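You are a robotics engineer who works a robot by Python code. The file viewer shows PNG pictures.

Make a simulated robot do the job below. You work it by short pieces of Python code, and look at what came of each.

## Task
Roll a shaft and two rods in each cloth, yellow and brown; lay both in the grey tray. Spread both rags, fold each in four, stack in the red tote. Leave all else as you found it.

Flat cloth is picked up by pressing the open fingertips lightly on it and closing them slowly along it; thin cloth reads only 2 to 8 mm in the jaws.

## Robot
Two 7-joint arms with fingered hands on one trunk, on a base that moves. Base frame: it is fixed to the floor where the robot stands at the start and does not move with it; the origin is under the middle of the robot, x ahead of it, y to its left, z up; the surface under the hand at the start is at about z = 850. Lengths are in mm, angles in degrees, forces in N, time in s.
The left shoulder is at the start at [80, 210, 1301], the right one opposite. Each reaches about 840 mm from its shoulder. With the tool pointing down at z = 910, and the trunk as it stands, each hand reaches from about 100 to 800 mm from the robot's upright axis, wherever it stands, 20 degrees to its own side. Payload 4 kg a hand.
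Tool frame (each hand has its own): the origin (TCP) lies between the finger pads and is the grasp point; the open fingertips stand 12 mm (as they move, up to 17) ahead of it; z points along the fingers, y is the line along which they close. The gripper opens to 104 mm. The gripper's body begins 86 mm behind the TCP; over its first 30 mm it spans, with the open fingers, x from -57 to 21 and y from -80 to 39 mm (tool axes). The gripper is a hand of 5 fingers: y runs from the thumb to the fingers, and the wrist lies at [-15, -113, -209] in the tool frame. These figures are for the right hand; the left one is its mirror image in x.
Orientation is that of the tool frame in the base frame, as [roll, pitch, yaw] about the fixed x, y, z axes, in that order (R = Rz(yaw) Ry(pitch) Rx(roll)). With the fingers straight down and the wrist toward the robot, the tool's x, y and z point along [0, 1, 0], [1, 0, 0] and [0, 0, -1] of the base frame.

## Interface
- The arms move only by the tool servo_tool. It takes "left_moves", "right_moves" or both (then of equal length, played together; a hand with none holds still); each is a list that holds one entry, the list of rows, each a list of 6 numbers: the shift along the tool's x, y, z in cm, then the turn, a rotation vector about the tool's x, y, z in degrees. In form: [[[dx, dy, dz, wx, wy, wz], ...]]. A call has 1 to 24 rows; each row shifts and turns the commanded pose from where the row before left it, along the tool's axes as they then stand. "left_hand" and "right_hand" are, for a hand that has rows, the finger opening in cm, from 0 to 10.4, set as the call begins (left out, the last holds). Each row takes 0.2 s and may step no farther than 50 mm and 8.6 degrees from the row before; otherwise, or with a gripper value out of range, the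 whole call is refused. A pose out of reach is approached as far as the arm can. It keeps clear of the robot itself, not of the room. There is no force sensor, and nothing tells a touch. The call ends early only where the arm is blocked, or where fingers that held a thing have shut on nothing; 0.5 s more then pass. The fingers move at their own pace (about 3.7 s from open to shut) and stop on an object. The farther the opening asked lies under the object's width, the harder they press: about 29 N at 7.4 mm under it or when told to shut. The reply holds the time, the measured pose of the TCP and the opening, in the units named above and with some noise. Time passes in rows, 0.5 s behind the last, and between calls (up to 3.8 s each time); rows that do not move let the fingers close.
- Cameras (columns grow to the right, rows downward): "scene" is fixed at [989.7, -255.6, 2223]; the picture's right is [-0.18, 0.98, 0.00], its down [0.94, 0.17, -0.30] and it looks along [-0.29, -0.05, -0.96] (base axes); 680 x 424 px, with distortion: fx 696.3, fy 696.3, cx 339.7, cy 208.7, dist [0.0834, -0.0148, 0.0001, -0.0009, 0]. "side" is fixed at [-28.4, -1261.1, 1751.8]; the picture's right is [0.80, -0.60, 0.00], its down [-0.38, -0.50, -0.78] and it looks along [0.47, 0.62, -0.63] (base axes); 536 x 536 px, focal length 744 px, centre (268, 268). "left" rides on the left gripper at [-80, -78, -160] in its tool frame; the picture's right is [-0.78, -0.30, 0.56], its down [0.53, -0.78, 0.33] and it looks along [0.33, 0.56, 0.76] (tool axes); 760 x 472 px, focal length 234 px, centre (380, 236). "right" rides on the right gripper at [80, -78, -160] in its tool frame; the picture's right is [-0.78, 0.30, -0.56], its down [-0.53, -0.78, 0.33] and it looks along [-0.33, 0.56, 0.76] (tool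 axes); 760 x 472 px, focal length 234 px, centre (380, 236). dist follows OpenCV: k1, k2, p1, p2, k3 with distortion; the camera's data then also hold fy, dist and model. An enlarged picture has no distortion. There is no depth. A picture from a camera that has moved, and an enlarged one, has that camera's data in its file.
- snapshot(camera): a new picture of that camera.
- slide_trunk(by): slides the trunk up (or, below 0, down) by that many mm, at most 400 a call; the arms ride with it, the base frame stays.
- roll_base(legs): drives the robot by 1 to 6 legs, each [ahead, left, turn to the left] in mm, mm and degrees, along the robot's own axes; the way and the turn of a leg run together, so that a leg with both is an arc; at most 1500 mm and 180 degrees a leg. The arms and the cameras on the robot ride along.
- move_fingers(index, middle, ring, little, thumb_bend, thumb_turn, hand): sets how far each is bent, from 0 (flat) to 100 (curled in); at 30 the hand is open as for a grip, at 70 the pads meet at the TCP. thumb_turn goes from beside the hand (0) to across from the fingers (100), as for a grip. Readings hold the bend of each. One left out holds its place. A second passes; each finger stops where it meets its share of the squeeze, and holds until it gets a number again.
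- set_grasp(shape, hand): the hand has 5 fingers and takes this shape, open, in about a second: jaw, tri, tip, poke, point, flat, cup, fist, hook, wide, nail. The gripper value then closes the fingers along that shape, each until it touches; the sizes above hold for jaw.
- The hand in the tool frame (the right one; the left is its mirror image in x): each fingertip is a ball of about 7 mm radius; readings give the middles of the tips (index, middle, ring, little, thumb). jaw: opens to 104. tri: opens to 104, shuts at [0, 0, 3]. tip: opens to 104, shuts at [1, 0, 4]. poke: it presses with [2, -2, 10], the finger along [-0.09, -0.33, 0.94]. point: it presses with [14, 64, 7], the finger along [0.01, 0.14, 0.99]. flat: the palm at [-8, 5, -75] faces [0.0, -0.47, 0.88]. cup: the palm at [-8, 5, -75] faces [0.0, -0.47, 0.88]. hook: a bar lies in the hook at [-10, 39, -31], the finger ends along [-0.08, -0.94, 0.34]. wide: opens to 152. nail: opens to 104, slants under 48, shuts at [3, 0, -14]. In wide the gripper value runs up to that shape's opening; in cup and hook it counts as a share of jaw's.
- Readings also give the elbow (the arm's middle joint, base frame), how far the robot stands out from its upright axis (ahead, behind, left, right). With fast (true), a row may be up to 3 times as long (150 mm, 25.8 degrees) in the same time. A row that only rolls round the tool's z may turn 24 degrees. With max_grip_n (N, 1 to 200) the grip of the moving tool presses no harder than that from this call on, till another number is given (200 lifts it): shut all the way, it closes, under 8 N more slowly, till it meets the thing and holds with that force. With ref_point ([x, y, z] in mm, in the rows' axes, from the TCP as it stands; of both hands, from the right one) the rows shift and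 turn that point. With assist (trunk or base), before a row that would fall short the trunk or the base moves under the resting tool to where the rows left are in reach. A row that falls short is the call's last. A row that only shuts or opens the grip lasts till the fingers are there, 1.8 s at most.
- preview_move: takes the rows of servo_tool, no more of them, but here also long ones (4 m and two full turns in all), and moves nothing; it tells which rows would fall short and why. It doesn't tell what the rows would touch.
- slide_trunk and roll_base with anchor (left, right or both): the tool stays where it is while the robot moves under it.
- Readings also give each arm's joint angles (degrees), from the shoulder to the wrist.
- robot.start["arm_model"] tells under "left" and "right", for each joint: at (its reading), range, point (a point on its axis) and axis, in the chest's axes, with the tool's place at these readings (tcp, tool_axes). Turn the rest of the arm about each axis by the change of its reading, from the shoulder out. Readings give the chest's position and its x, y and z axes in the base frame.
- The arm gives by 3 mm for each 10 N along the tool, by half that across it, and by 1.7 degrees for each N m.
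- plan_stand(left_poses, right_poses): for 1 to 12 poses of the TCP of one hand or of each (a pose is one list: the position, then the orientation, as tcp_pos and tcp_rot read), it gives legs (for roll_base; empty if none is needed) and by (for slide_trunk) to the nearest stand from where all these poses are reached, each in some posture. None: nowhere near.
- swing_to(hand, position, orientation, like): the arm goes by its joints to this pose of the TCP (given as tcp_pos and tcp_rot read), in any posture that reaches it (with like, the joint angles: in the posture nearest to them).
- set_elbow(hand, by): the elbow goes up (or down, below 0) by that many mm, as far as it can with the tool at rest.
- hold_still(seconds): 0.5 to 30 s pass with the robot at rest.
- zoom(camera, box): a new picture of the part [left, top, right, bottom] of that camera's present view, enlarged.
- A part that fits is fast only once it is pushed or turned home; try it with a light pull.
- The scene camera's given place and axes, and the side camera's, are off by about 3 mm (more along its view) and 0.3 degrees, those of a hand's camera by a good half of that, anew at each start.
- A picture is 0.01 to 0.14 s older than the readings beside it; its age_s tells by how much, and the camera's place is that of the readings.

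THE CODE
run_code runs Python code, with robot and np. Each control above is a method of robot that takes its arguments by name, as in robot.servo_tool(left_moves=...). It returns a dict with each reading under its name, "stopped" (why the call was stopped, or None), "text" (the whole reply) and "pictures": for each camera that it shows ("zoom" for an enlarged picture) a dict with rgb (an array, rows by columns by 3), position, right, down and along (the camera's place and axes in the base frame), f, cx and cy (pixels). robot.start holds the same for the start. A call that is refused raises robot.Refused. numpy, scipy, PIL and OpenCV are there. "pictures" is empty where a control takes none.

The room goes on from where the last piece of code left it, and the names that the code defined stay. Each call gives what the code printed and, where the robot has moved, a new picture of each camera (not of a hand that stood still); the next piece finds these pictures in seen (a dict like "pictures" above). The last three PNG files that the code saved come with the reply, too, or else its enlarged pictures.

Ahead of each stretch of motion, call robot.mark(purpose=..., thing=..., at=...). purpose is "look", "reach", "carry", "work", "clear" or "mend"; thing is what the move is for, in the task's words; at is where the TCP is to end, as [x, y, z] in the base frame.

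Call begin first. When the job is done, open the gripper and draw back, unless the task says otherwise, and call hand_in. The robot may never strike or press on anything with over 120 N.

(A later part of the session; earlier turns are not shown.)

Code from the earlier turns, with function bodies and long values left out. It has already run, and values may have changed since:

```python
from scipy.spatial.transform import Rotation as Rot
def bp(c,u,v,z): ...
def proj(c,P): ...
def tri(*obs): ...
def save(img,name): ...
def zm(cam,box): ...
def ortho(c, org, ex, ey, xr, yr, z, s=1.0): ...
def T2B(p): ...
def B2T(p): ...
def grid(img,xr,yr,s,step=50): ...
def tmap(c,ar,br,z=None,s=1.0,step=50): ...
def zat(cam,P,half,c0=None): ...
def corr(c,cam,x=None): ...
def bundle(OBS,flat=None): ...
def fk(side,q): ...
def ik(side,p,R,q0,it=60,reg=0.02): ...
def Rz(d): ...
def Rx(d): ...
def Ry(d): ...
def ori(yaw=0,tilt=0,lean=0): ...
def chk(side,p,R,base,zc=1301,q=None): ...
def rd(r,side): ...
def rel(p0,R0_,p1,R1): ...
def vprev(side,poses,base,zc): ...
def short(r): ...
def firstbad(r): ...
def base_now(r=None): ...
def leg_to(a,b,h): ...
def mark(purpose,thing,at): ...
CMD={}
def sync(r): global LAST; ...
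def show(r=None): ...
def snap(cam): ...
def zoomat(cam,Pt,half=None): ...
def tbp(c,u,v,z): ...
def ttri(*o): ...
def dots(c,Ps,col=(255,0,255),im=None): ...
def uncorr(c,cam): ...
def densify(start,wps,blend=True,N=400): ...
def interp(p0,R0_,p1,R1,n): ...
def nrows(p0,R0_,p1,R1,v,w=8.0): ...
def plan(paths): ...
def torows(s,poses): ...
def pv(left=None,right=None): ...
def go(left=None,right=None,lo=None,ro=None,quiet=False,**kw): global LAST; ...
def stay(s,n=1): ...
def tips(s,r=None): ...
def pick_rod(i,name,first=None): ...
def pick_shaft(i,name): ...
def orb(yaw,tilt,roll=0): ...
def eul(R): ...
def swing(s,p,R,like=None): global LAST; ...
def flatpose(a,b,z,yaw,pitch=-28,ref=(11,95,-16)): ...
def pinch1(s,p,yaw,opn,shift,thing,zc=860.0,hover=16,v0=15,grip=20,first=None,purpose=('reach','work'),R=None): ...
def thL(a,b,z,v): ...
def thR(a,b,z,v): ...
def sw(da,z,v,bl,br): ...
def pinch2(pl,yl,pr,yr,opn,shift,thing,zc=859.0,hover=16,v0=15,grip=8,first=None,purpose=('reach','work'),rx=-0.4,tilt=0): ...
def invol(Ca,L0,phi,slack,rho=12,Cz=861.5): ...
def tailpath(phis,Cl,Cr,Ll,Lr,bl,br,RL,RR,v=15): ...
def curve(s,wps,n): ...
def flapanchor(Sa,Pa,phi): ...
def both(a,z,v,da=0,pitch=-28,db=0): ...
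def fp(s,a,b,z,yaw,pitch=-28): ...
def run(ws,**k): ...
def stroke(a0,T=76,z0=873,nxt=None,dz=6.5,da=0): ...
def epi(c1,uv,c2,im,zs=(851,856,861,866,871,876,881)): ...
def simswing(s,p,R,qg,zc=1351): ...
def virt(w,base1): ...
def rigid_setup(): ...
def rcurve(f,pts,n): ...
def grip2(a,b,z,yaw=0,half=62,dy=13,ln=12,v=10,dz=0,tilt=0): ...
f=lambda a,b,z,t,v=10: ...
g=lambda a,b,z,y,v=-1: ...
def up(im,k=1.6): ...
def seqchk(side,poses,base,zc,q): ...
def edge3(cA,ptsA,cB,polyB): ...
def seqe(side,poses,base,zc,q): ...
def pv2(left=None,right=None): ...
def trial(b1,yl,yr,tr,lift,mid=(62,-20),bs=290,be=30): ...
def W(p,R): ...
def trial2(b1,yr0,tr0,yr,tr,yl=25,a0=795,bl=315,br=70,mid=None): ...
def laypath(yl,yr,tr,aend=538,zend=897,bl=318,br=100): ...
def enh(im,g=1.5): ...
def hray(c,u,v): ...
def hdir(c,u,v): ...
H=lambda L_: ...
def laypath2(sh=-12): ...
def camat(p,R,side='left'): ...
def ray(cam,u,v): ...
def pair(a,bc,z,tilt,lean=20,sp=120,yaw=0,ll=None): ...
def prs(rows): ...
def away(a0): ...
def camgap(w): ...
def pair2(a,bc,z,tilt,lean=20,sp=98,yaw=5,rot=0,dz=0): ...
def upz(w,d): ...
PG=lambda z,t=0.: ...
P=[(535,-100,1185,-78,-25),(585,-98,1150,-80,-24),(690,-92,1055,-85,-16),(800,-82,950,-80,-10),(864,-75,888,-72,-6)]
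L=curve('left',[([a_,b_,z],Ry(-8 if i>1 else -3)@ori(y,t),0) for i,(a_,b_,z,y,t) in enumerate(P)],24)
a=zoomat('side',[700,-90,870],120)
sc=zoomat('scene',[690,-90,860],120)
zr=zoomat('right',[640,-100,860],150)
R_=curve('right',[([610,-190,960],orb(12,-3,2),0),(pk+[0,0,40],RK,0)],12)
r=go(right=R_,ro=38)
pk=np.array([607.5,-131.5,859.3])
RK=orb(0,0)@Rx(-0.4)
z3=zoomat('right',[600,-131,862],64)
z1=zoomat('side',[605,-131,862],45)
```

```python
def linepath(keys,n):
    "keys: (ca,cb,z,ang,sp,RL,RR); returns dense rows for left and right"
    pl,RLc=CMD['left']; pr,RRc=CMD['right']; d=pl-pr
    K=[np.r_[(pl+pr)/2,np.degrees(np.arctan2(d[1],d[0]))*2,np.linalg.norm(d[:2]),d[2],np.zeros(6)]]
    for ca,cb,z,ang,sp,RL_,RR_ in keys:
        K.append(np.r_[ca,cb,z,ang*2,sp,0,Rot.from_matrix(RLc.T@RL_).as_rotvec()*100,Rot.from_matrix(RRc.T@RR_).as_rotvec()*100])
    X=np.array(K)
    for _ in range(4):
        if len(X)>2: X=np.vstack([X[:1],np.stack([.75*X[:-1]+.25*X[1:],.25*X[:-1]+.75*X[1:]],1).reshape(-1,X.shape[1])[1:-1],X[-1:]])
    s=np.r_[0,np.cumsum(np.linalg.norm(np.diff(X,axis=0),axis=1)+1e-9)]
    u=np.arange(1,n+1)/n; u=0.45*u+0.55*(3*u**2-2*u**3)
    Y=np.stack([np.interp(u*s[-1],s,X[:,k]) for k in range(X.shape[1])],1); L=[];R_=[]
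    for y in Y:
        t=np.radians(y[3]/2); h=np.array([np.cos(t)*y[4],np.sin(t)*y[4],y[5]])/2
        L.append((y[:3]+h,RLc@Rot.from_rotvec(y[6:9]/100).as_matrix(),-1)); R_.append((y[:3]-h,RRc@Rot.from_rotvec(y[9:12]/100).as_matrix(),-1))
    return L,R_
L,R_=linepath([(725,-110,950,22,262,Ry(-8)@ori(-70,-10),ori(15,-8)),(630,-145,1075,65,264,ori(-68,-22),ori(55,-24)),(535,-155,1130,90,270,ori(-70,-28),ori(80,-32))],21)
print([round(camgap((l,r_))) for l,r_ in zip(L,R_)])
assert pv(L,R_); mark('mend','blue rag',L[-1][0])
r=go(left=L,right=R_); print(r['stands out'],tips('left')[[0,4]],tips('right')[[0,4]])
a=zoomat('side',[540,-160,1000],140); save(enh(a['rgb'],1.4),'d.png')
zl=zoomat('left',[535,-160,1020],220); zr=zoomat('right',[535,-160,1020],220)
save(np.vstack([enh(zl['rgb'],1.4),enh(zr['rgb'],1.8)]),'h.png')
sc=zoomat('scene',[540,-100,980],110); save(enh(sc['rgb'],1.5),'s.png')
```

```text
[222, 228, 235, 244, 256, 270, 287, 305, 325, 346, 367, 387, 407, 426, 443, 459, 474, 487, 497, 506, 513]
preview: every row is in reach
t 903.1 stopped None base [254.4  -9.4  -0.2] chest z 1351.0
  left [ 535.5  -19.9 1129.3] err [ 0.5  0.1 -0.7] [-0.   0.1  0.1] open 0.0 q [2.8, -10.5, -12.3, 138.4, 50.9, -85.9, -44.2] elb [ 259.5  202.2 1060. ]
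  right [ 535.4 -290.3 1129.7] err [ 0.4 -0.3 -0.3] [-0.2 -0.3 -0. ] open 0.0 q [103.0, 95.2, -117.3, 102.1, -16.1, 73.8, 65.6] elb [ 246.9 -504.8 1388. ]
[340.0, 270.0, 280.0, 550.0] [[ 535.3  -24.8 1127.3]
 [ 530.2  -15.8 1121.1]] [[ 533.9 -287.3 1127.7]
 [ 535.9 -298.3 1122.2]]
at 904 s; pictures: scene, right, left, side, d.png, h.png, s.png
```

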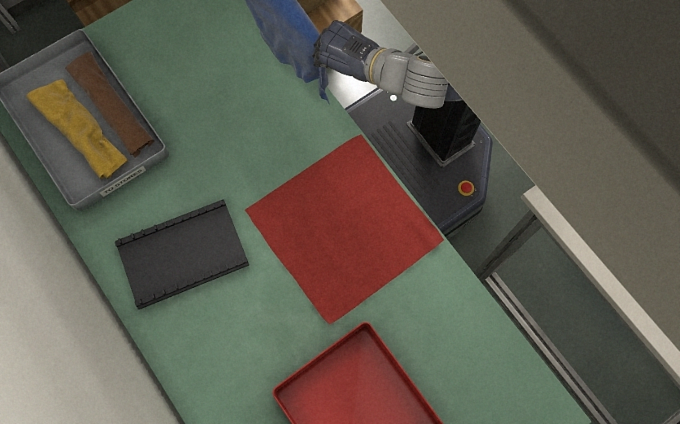

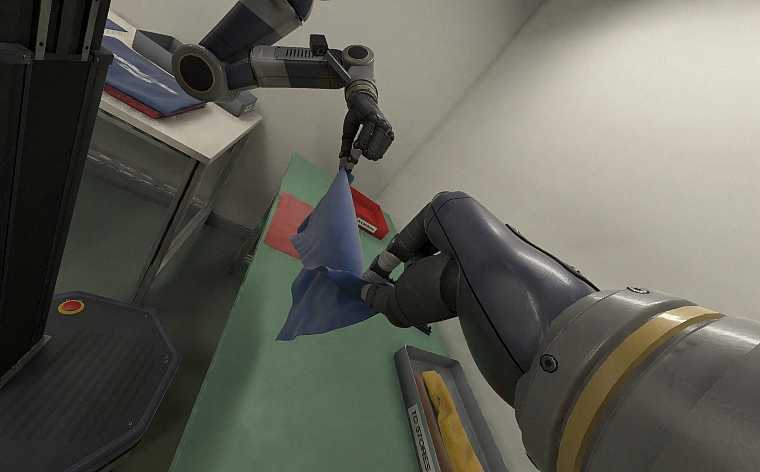

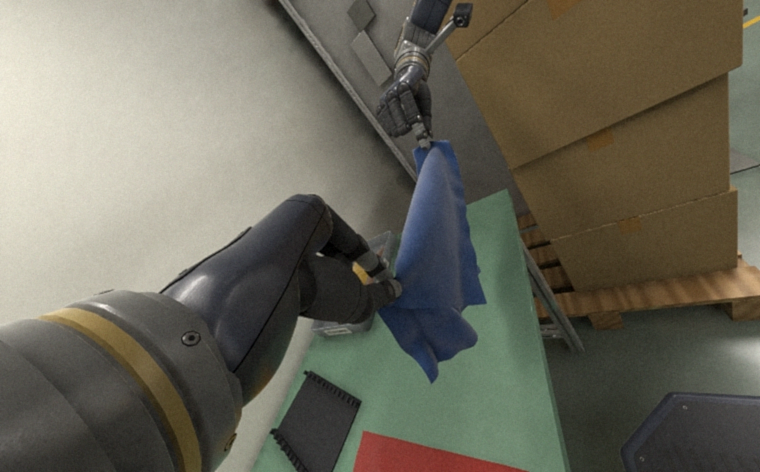

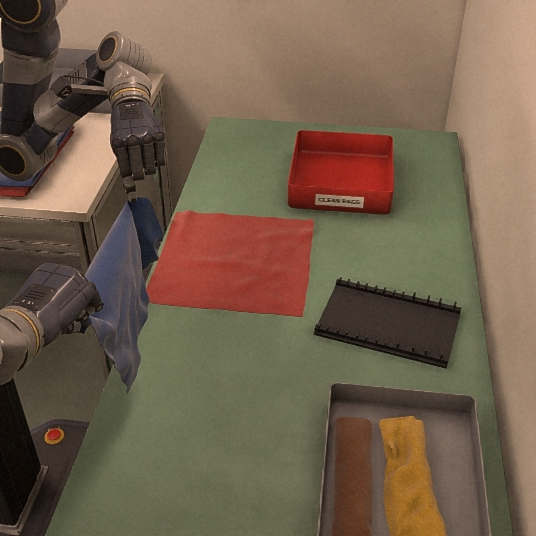

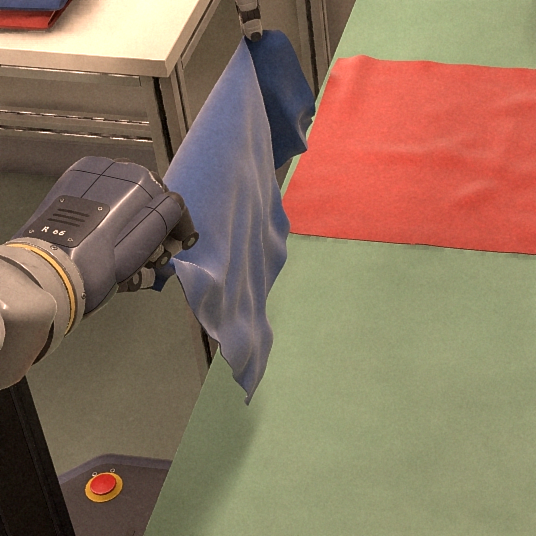

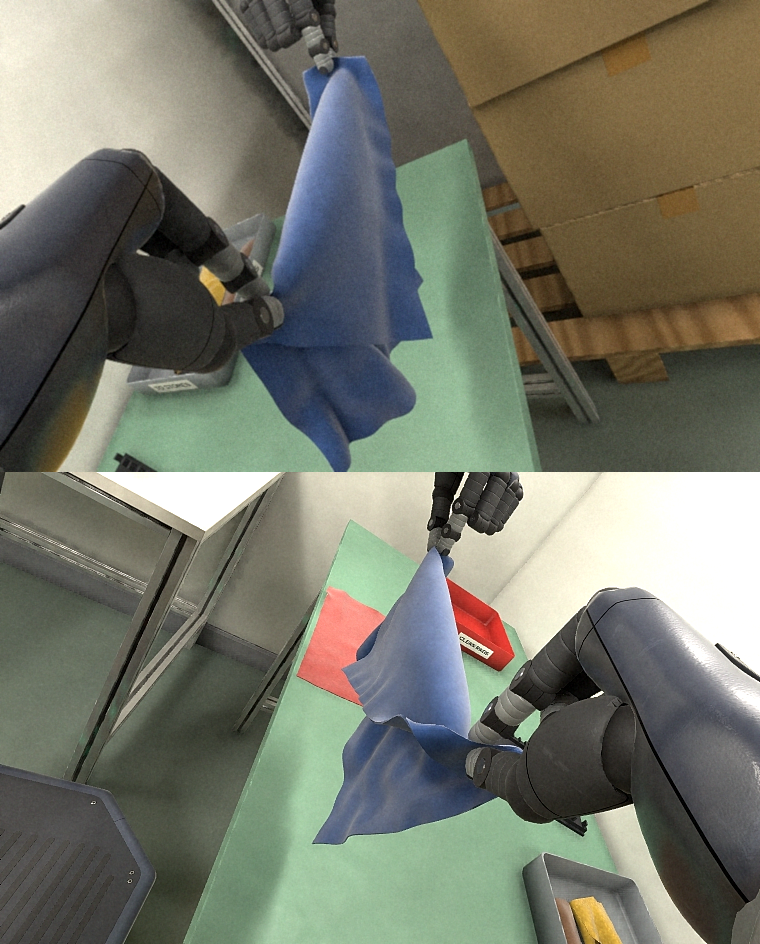

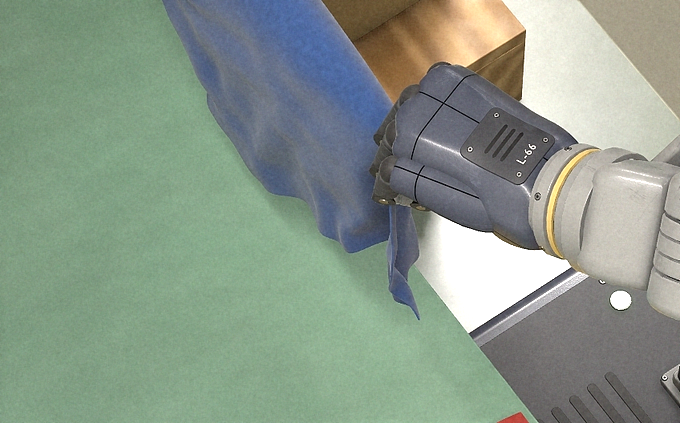

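```python
print('I2',ttri((a,248,403),(zr,313,371)),ttri((a,248,403),(zl,431,338)))
L,R_=linepath([(680,-155,1140,90,270,ori(-62,-24),ori(62,-28)),(810,-155,1135,90,270,ori(-55,-20),ori(50,-22)),(785,-155,1095,90,270,ori(-55,-18),ori(50,-20)),(700,-155,1025,90,270,ori(-58,-14),ori(50,-15)),(600,-155,938,90,270,ori(-62,-8),ori(50,-9)),(535,-155,888,90,270,ori(-65,-5),ori(50,-5))],32)
ok=pv(L[:16]+L[17::2],R_[:16]+R_[17::2]); print([(round(w[0][0]),round(w[0][2])) for w in L])
if ok:
    mark('mend','blue rag',L[-1][0])
    r=go(left=L,right=R_); print(r['stands out'],tips('left')[[0,4]],tips('right')[[0,4]])
    a=zoomat('side',[650,-160,860],130); save(enh(a['rgb'],1.4),'d.png')
    sc=zoomat('scene',[650,-150,860],130); save(enh(tmap(sc,(490,840),(-340,60),853,2.2,20),1.5),'s.png')
```

```text
I2 (array([ 550.6, -197.9,  887.1]), array([1.5, 1.5])) (array([ 551.7, -170. ,  862.9]), array([11.1, 11.1]))
preview: every row is in reach
[(545, 1131), (556, 1131), (569, 1132), (584, 1133), (600, 1134), (618, 1136), (637, 1137), (657, 1138), (678, 1138), (700, 1138), (723, 1138), (747, 1137), (770, 1136), (794, 1129), (793, 1109), (776, 1090), (758, 1073), (739, 1057), (720, 1041), (701, 1026), (683, 1010), (666, 995), (649, 980), (632, 966), (617, 953), (602, 941), (588, 929), (575, 919), (563, 909), (552, 901), (543, 894), (535, 888)]
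t 912.0 stopped None base [254.4  -9.4  -0.2] chest z 1351.6
  left [534.5 -20.2 887.1] err [-0.5 -0.2 -0.9] [0.1 0.  0.2] open 0.0 q [-2.5, -20.4, -19.7, 107.2, 25.6, -59.1, -53.0] elb [ 210.9  213.5 1077. ]
  right [ 535.7 -290.6  887.4] err [ 0.7 -0.6 -0.6] [-0.2 -0.1  0.2] open 0.0 q [95.9, 77.9, -146.4, 102.1, -40.1, 13.9, 79.0] elb [ 289.2 -512.5 1305. ]
[340.0, 270.0, 280.0, 570.0] [[534.3 -24.  883.5]
 [527.7 -14.  881.8]] [[ 535.1 -288.2  884.4]
 [ 531.5 -298.9  883.8]]
at 912 s; pictures: scene, right, left, side, d.png, s.png
```

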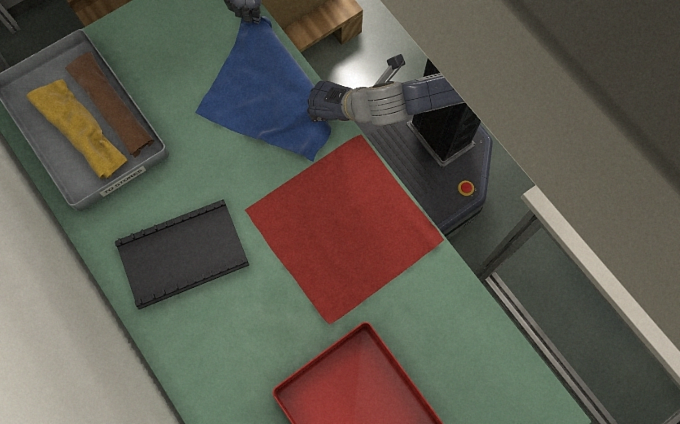

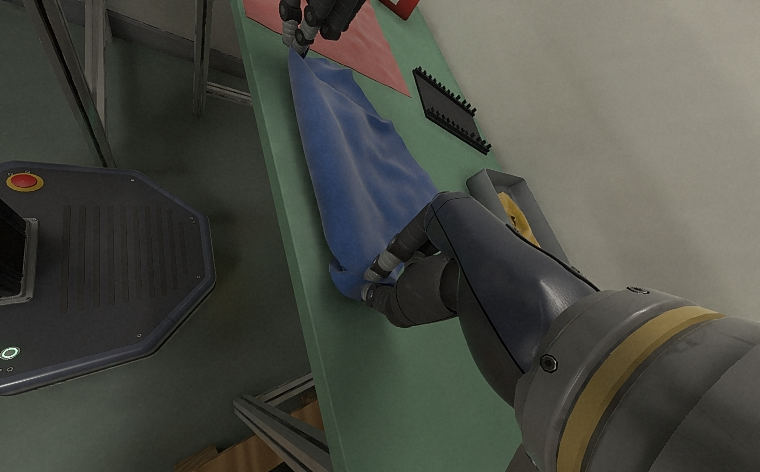

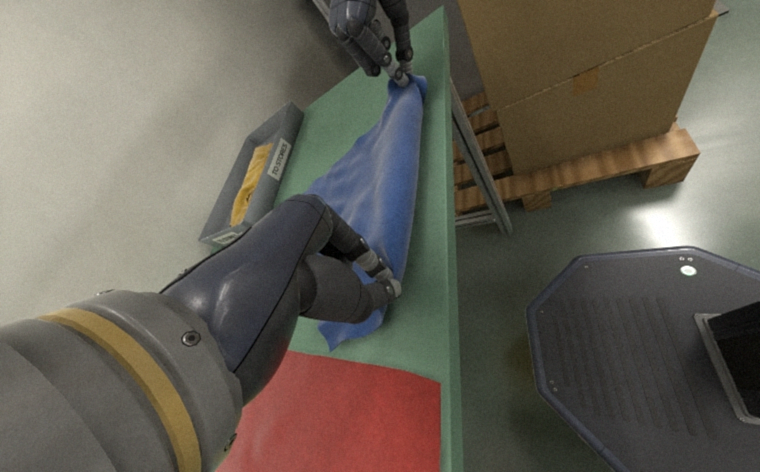

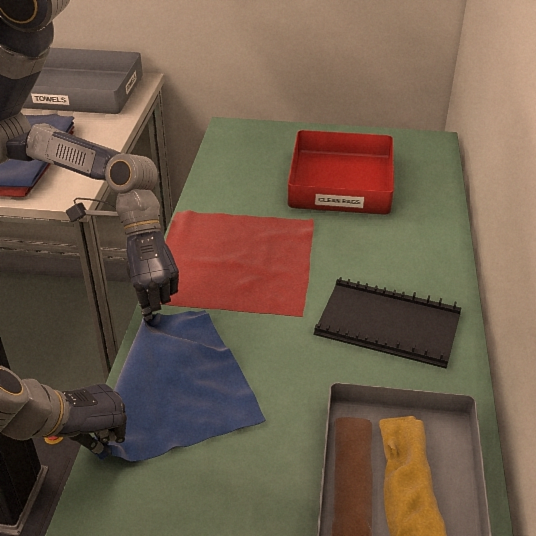

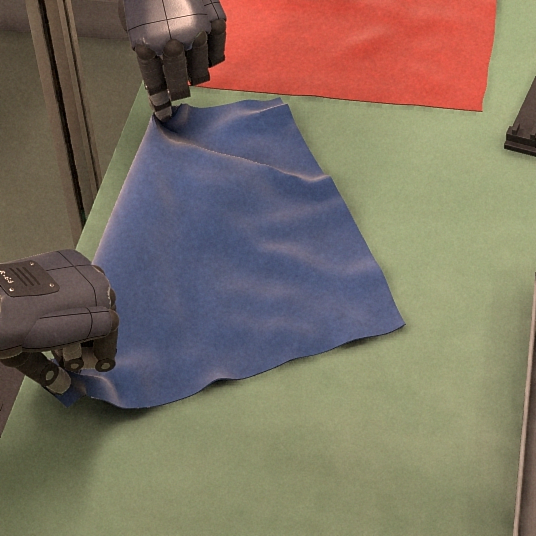

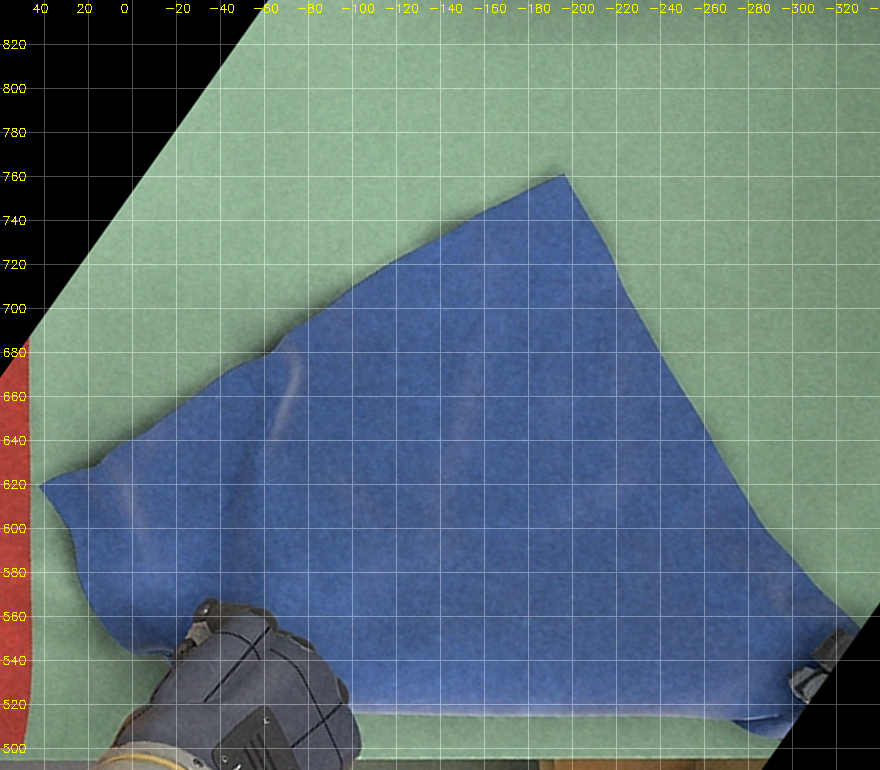

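```python
pL,RL_=CMD['left']
RI=orb(-14.5,0)@Rx(-0.4); h=np.array([np.cos(np.radians(-14.5)),np.sin(np.radians(-14.5)),0]); T=np.array([761,-196.5,859.3])
pk=T-37*h
mark('mend','blue rag',pk)
go(left=[(pL+[0,0,1],RL_,-4)],lo=38,quiet=True)
L=curve('left',[(pL+[10,0,50],RL_,0),(pk+[-30,10,65],orb(-20,0),0),(pk+[0,0,22],RI,0)],13)
assert pv(L); r=go(left=L); print(tips('left')[[0,4]])
sc=zoomat('side',[735,-190,852],45); zl=zoomat('left',[735,-190,852],80)
save(np.hstack([enh(tmap(sc,(680,780),(-250,-140),852,5,10),1.5),enh(tmap(zl,(680,780),(-250,-140),852,5,10),1.5)]),'m.png')
```

```text
preview: every row is in reach
t 917.1 stopped None base [254.4  -9.4  -0.2] chest z 1351.5
  left [ 725.8 -187.8  879.9] err [ 0.7 -0.6 -1.4] [-0.2  0.1 -0.2] open 38.7 q [-32.1, 36.0, -36.2, 53.8, -9.8, -60.2, 55.9] elb [ 477.   124.9 1099. ]
  right [ 536.  -290.7  887.3] err [ 1.  -0.7 -0.7] [-0.3 -0.   0.2] open 0.0 q [95.9, 78.1, -146.6, 102.4, -40.0, 13.7, 78.9] elb [ 289.8 -513.2 1306. ]
[[ 751.4 -194.1  876.7]
 [ 699.6 -181.5  876.5]]
at 917 s; pictures: scene, left, side, m.png
```

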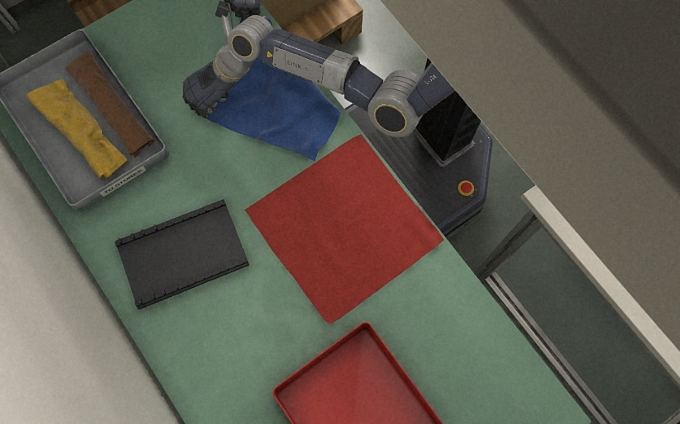

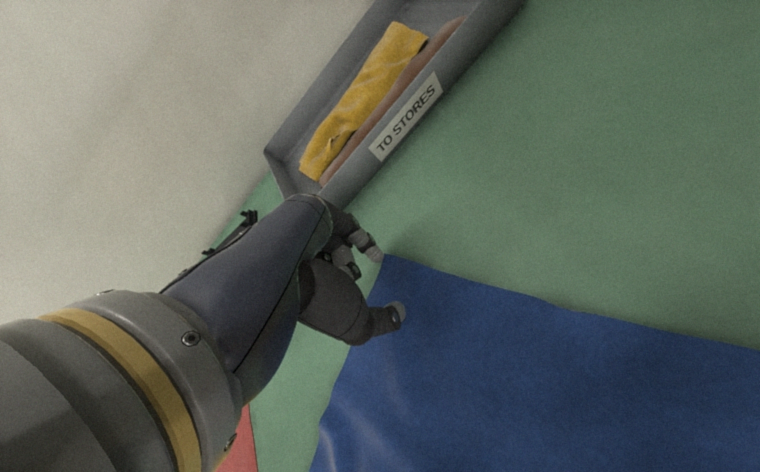

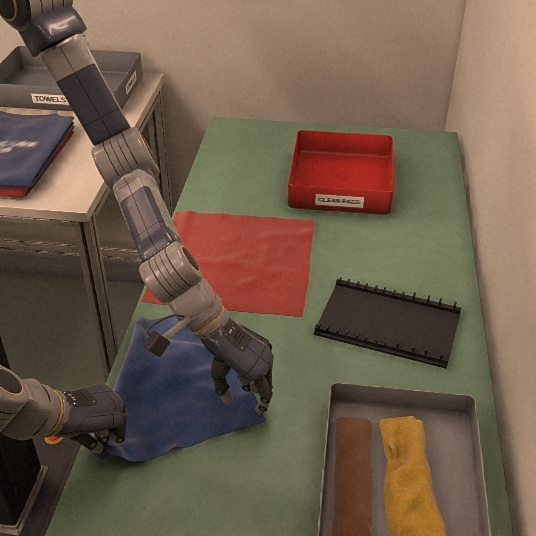

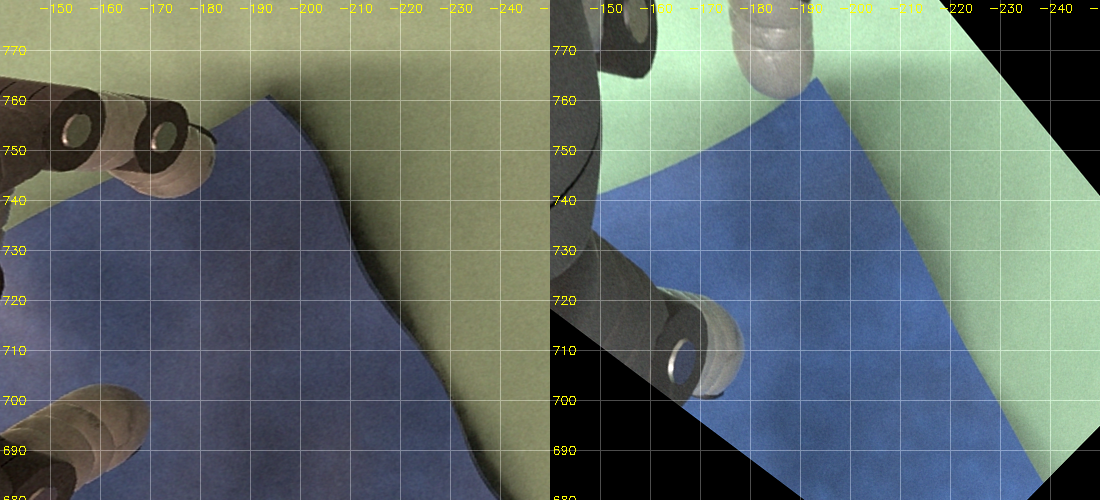

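```python
pk=pk+[-0.5,1.2,0]
go(left=[(pk+[0,0,12],RI,-1),(pk+[0,0,5],RI,-1),(pk,RI,-2)]); print(tips('left')[[0,4]])
p2=pk+4*h+[0,0,.5]
go(left=[(p2,RI,-7),(p2,RI,-2)],lo=0,max_grip_n=13); print(tips('left')[[0,4]])
zl=zoomat('left',p2,64); z1=zoomat('side',p2,45)
save(enh(zl['rgb'],1.6),'h.png'); save(enh(z1['rgb'],1.5),'d.png')
```

```text
t 918.3 stopped None base [254.4  -9.4  -0.2] chest z 1351.6
  left [ 726.1 -187.5  862.9] err [ 1.4 -1.5  3.6] [-0.2 -0.   0.2] open 36.6 q [-33.1, 36.1, -36.1, 50.0, -10.8, -57.1, 57.9] elb [ 476.2  121.3 1100. ]
  right [ 535.6 -290.4  887.3] err [ 0.6 -0.4 -0.7] [-0.3 -0.   0.2] open 0.0 q [95.8, 78.0, -146.5, 102.2, -40.0, 13.8, 79.0] elb [ 289.8 -513.2 1305. ]
[[ 751.  -193.7  859.5]
 [ 699.4 -179.2  859.9]]
t 922.2 stopped None base [254.4  -9.4  -0.2] chest z 1351.5
  left [ 728.6 -189.4  862.9] err [ 0.  -2.3  3.1] [-0.3  0.2  0.2] open 0.0 q [-33.3, 36.7, -36.0, 49.0, -10.2, -56.8, 57.7] elb [ 478.3  119.2 1102. ]
  right [ 535.8 -290.5  886.9] err [ 0.8 -0.5 -1.1] [-0.2 -0.1  0.2] open 0.0 q [95.8, 77.9, -146.5, 102.2, -40.0, 13.8, 78.9] elb [ 289.8 -513.2 1305. ]
[[ 730.1 -191.8  860.4]
 [ 723.6 -186.   860. ]]
at 922 s; pictures: scene, left, side, h.png, d.png
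```

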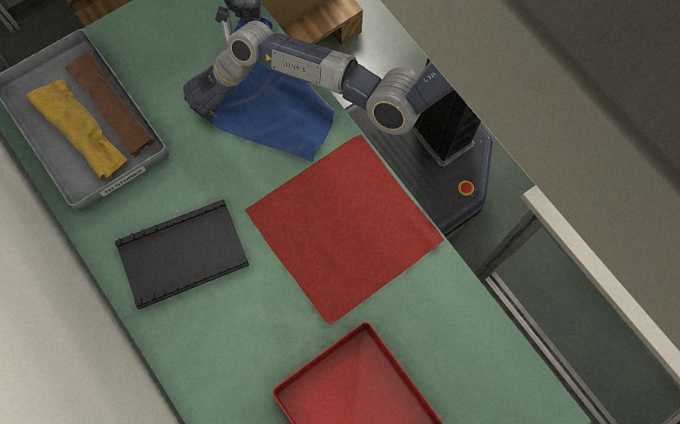

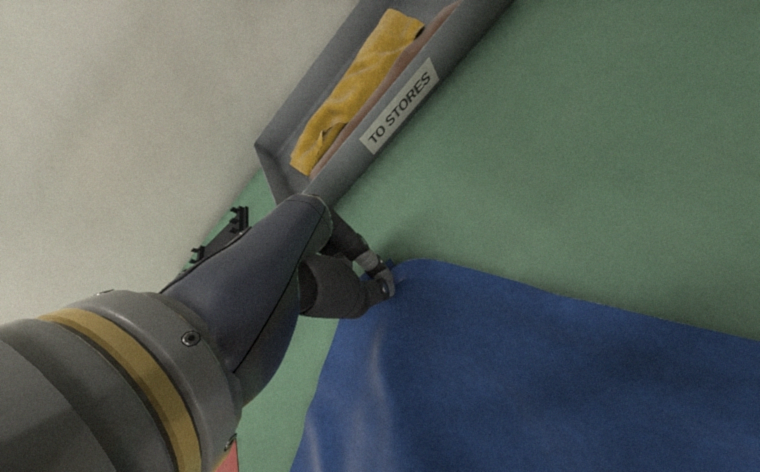

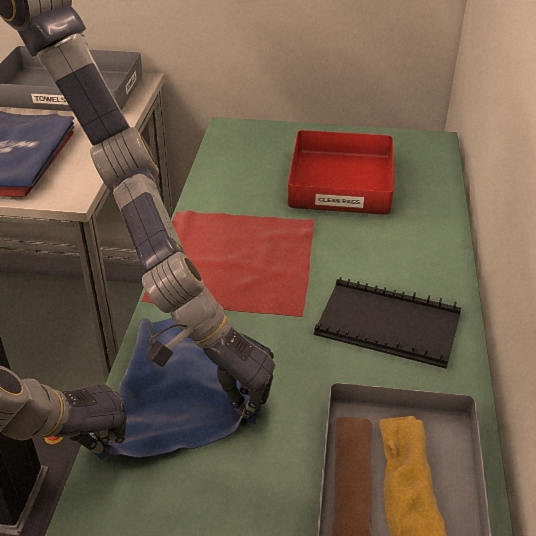

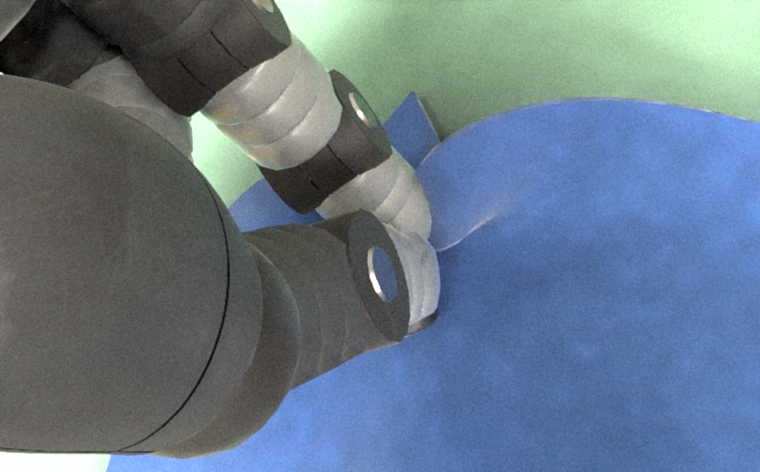

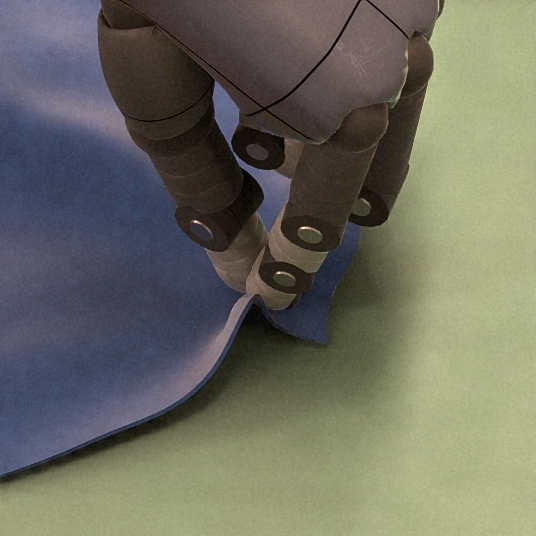

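```python
mark('mend','blue rag',p2)
go(left=[(p2+[0,0,8],RI,-2),(p2+[0,0,12]-3*h,RI,-5)],lo=46); print(tips('left')[[0,4]])
sc=zoomat('side',[735,-190,852],45); zl=zoomat('left',[735,-190,852],80)
save(np.hstack([enh(tmap(sc,(680,780),(-250,-140),852,5,10),1.5),enh(tmap(zl,(680,780),(-250,-140),852,5,10),1.5)]),'m.png')
save(enh(sc['rgb'],1.5),'d.png')
```

```text
t 924.1 stopped None base [254.4  -9.4  -0.2] chest z 1351.5
  left [ 726.3 -186.8  870.7] err [ 0.7 -0.5 -1.1] [-0.1  0.1  0.3] open 46.8 q [-32.7, 36.0, -35.9, 51.9, -10.4, -58.9, 56.9] elb [ 476.2  122.8 1099. ]
  right [ 535.9 -290.8  886.9] err [ 0.9 -0.8 -1.1] [-0.3 -0.   0.2] open 0.0 q [95.9, 78.0, -146.6, 102.3, -40.1, 13.8, 78.9] elb [ 289.2 -512.5 1305. ]
[[ 755.5 -194.2  867. ]
 [ 696.2 -179.2  867.9]]
at 924 s; pictures: scene, left, side, m.png, d.png
```

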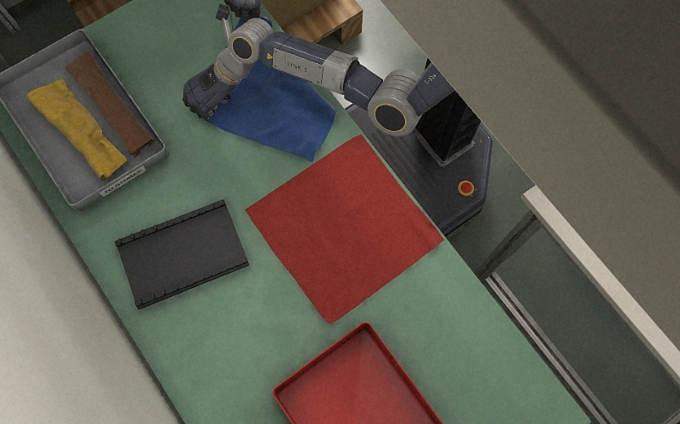

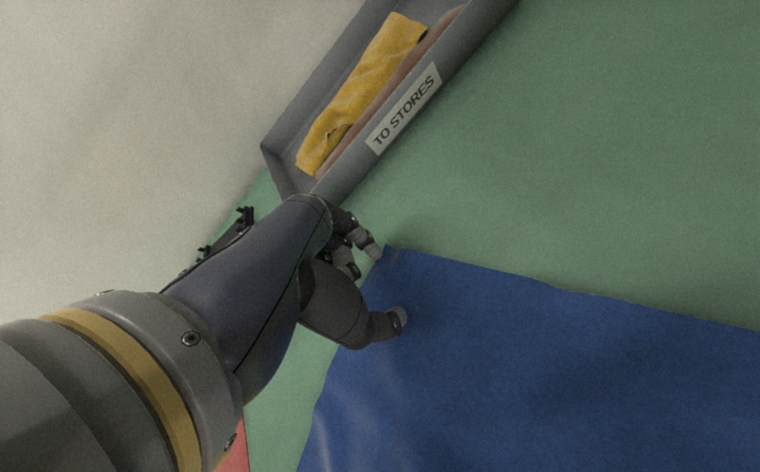

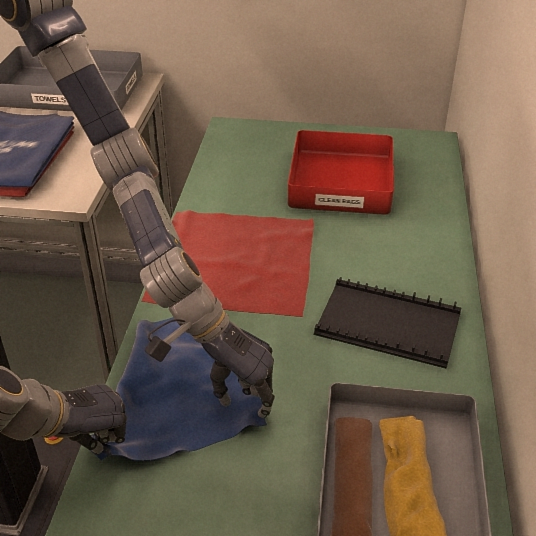

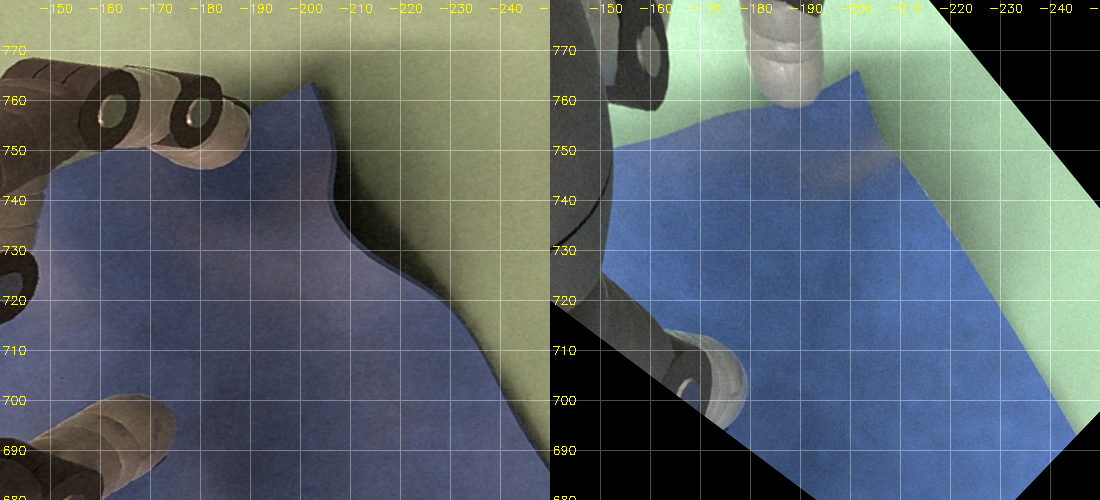

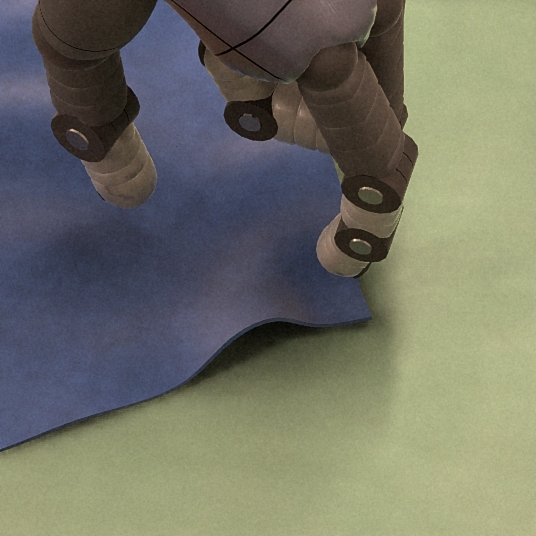

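```python
RI=orb(-19,0)@Rx(-0.2); h=np.array([np.cos(np.radians(-19)),np.sin(np.radians(-19)),0]); T=np.array([764,-202.5,860.2])
pk=T-41.5*h+[-0.8,0.8,0]
go(left=[(pk+[0,0,6],RI,-2),(pk,RI,-2)]); print(tips('left')[[0,4]])
p2=pk+5*h
r=go(left=[(p2,RI,-12),(p2,RI,-2)],lo=0,max_grip_n=5); print(tips('left')[[0,4]])
zl=zoomat('left',p2,64); z1=zoomat('side',p2,45)
save(enh(zl['rgb'],1.6),'h.png'); save(enh(z1['rgb'],1.5),'d.png')
```

```text
t 925.4 stopped None base [254.4  -9.4  -0.2] chest z 1351.6
  left [ 725.3 -189.5  862.8] err [ 1.4 -1.3  2.6] [-0.1 -0.3  0.1] open 45.0 q [-31.9, 35.6, -36.5, 50.8, -8.7, -54.9, 52.4] elb [ 476.3  125.6 1098. ]
  right [ 535.4 -290.5  887. ] err [ 0.4 -0.5 -1. ] [-0.3 -0.   0.2] open 0.0 q [95.9, 77.9, -146.6, 102.2, -40.0, 13.8, 78.9] elb [ 289.2 -512.5 1305. ]
[[ 753.1 -198.9  859.3]
 [ 694.9 -178.8  859.6]]
t 930.3 stopped None base [254.4  -9.4  -0.2] chest z 1351.5
  left [ 728.6 -191.3  863.2] err [-0.1 -1.5  3. ] [-0.1  0.   0.1] open 0.0 q [-32.2, 36.4, -36.2, 49.7, -7.9, -54.6, 51.9] elb [ 479.1  122.7 1101. ]
  right [ 535.6 -290.6  887. ] err [ 0.6 -0.6 -1. ] [-0.3 -0.   0.2] open 0.0 q [95.9, 77.9, -146.5, 102.2, -40.0, 13.8, 78.9] elb [ 289.8 -513.2 1305. ]
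[[ 732.9 -193.6  859.2]
 [ 719.7 -186.5  860. ]]
at 930 s; pictures: scene, left, side, h.png, d.png
```

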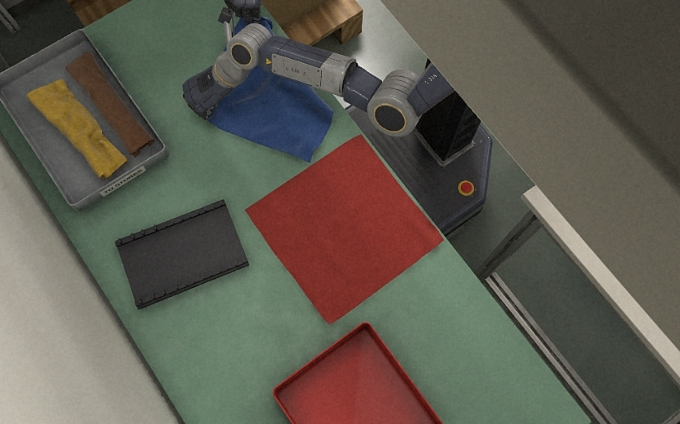

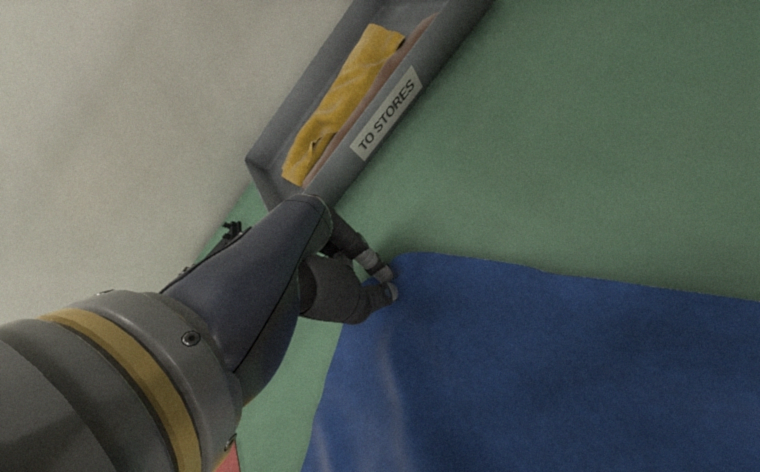

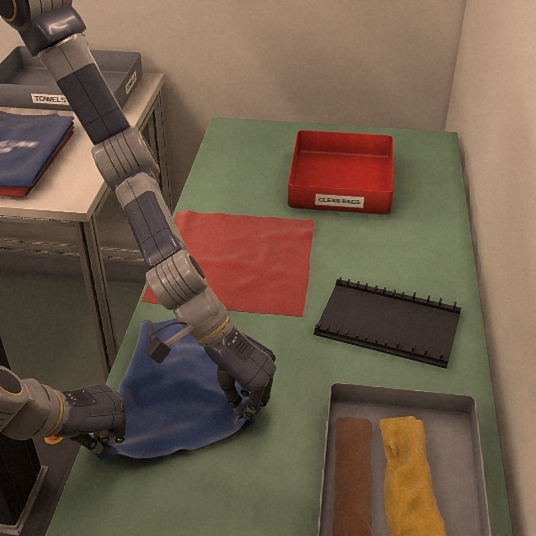

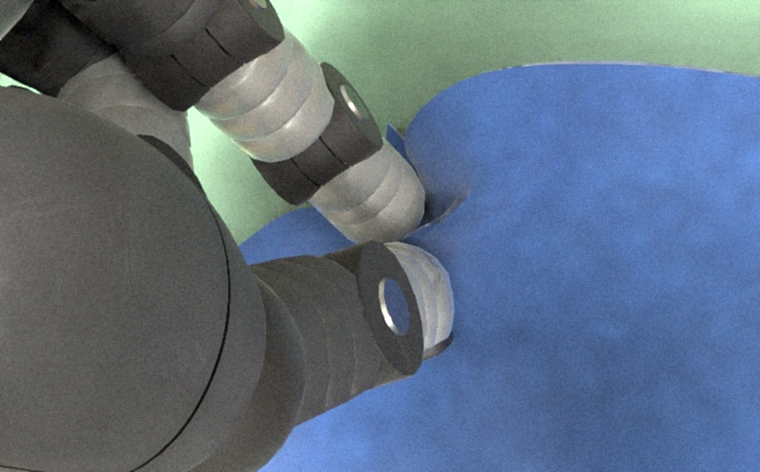

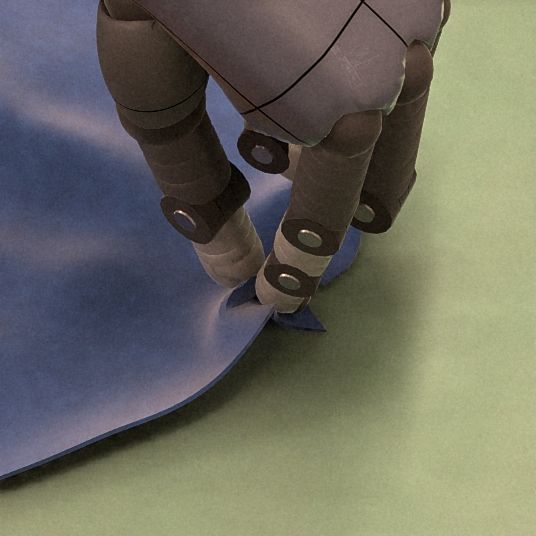

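```python
r=go(left=[(p2+[0,0,6],RI,-2),(p2+[0,0,28],RI,-2)],lo=0,max_grip_n=9); print(tips('left')[[0,4]])
zl=zoomat('left',CMD['left'][0],64); z1=zoomat('side',CMD['left'][0],45)
save(enh(zl['rgb'],1.6),'h.png'); save(enh(z1['rgb'],1.5),'d.png')
```

```text
t 931.5 stopped None base [254.4  -9.4  -0.2] chest z 1351.5
  left [ 728.8 -190.   887.3] err [ 0.1 -0.2 -0.9] [0.1 0.1 0.2] open 0.0 q [-31.1, 36.2, -35.8, 54.9, -7.3, -59.2, 49.7] elb [ 479.8  126.2 1100. ]
  right [ 535.9 -290.9  886.9] err [ 0.9 -0.9 -1.1] [-0.3 -0.   0.2] open 0.0 q [95.9, 78.0, -146.6, 102.3, -40.1, 13.8, 78.9] elb [ 289.2 -512.5 1305. ]
[[ 734.2 -193.   881.7]
 [ 720.6 -186.8  882.8]]
at 932 s; pictures: scene, left, side, h.png, d.png
```

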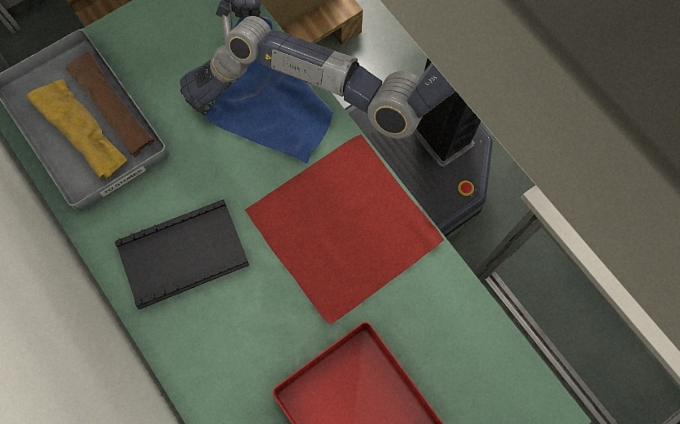

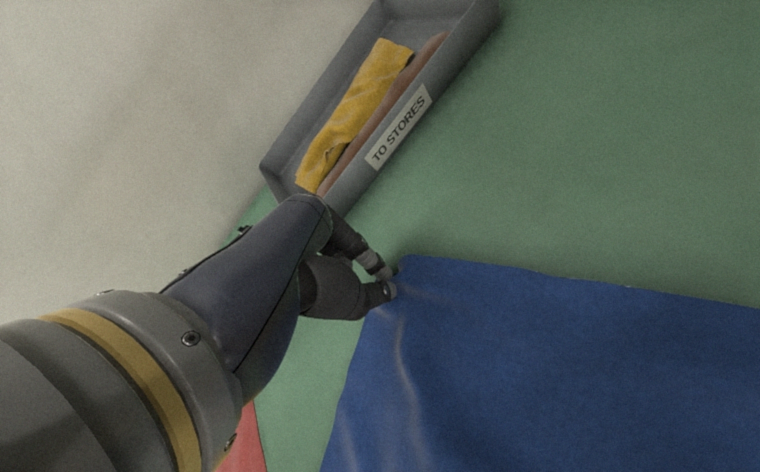

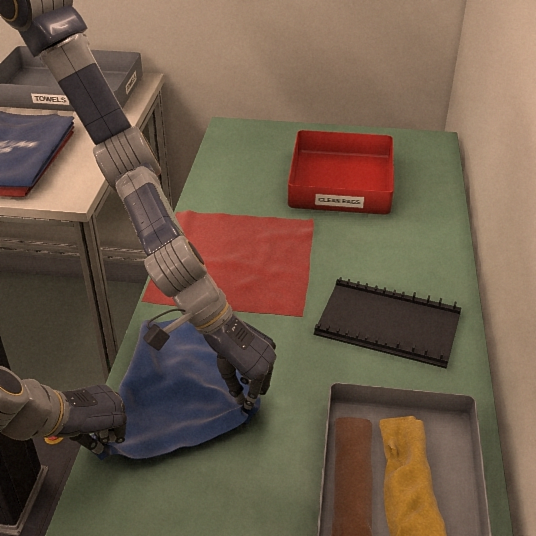

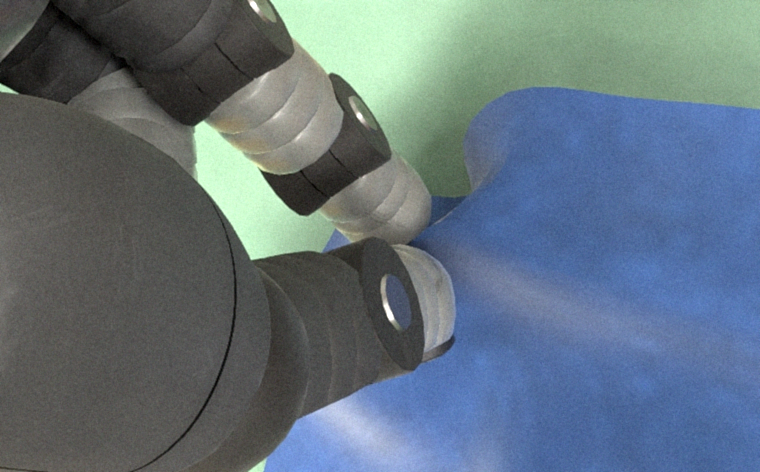

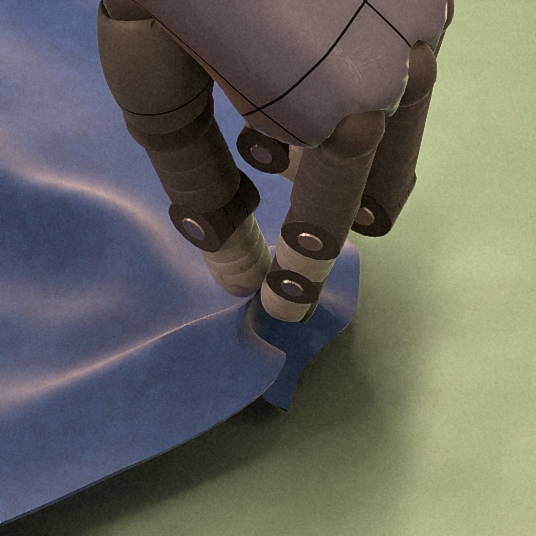

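```python
keys=[(635,-235,960,25,220,ori(-25,-8),ori(52,-12)),(650,-205,1090,8,226,ori(-40,-20),ori(58,-24)),(659,-195,1145,0,228,ori(-45,-25),ori(60,-28))]
L,R_=linepath(keys,18)
def lk(b_,z,tl,tr,yl=-45,yr=62,sp=228,ca=659): return (W([ca+sp/2,b_,z],ori(yl,tl)),W([ca-sp/2,b_,z],ori(yr,tr)))
ws=[lk(-170,1110,-22,-26),lk(-80,1045,-16,-20),lk(5,965,-10,-12),lk(-65,920,-10,-12),lk(-108,878,-8,-8)]
r=pv2(L+[w[0] for w in ws],R_+[w[1] for w in ws])
print([round(camgap((l,r_))) for l,r_ in zip(L,R_)],[round(camgap(w)) for w in ws])
```

```text
preview: right hand would fall short: row 16, 17, 18 (row 16: the arm would meet the robot's body; short by 6.0 mm and 0.0 degrees; another posture of the arm reaches the last pose; with assist the robot looks for a place from which the rows are in reach)
[225, 225, 226, 227, 228, 231, 233, 236, 239, 242, 244, 246, 248, 249, 249, 249, 249, 249] [247, 241, 233, 233, 228]
at 932 s; pictures: scene, side
```

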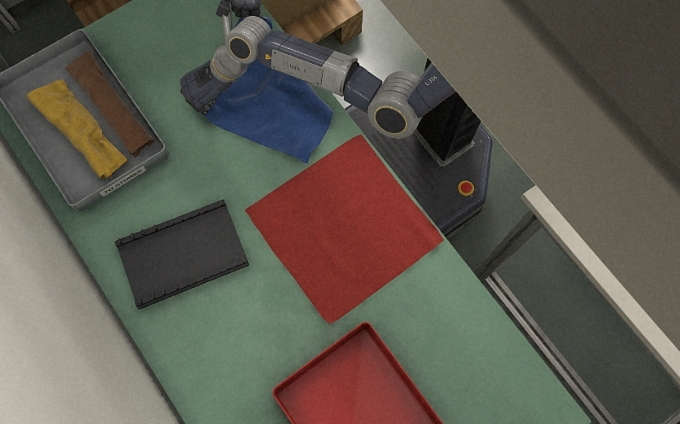

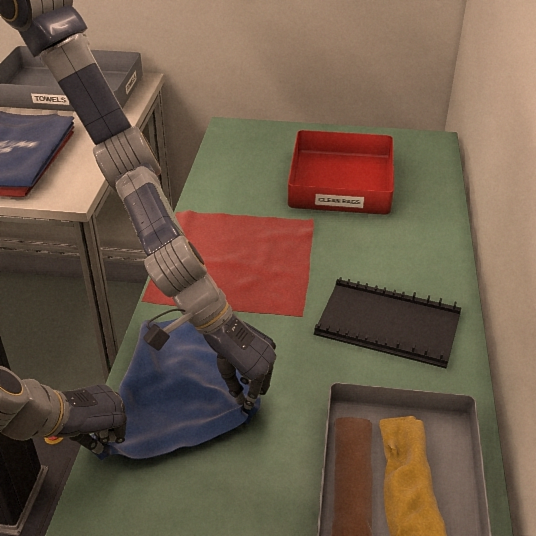

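```python
for yr in (72,82):
    keys=[(635,-235,960,25,220,ori(-25,-8),ori(58,-12)),(650,-205,1090,8,226,ori(-40,-20),ori(yr-5,-24)),(659,-195,1145,0,228,ori(-45,-25),ori(yr,-28))]
    L,R_=linepath(keys,18)
    ws=[lk(-170,1110,-22,-26,yr=yr),lk(-80,1045,-16,-20,yr=yr),lk(5,965,-10,-12,yr=yr-5),lk(-65,920,-10,-12,yr=yr-12),lk(-108,878,-8,-8,yr=yr-20)]
    r=pv2(L+[w[0] for w in ws],R_+[w[1] for w in ws])
```

```text
preview: right hand would fall short: row 23 (row 23: joint 3 at its end (1 is at the shoulder); short by 6.0 mm and 1.0 degrees; another posture of the arm reaches the last pose; with assist the robot looks for a place from which the rows are in reach)
preview: every row is in reach
at 932 s; pictures: scene, side
```

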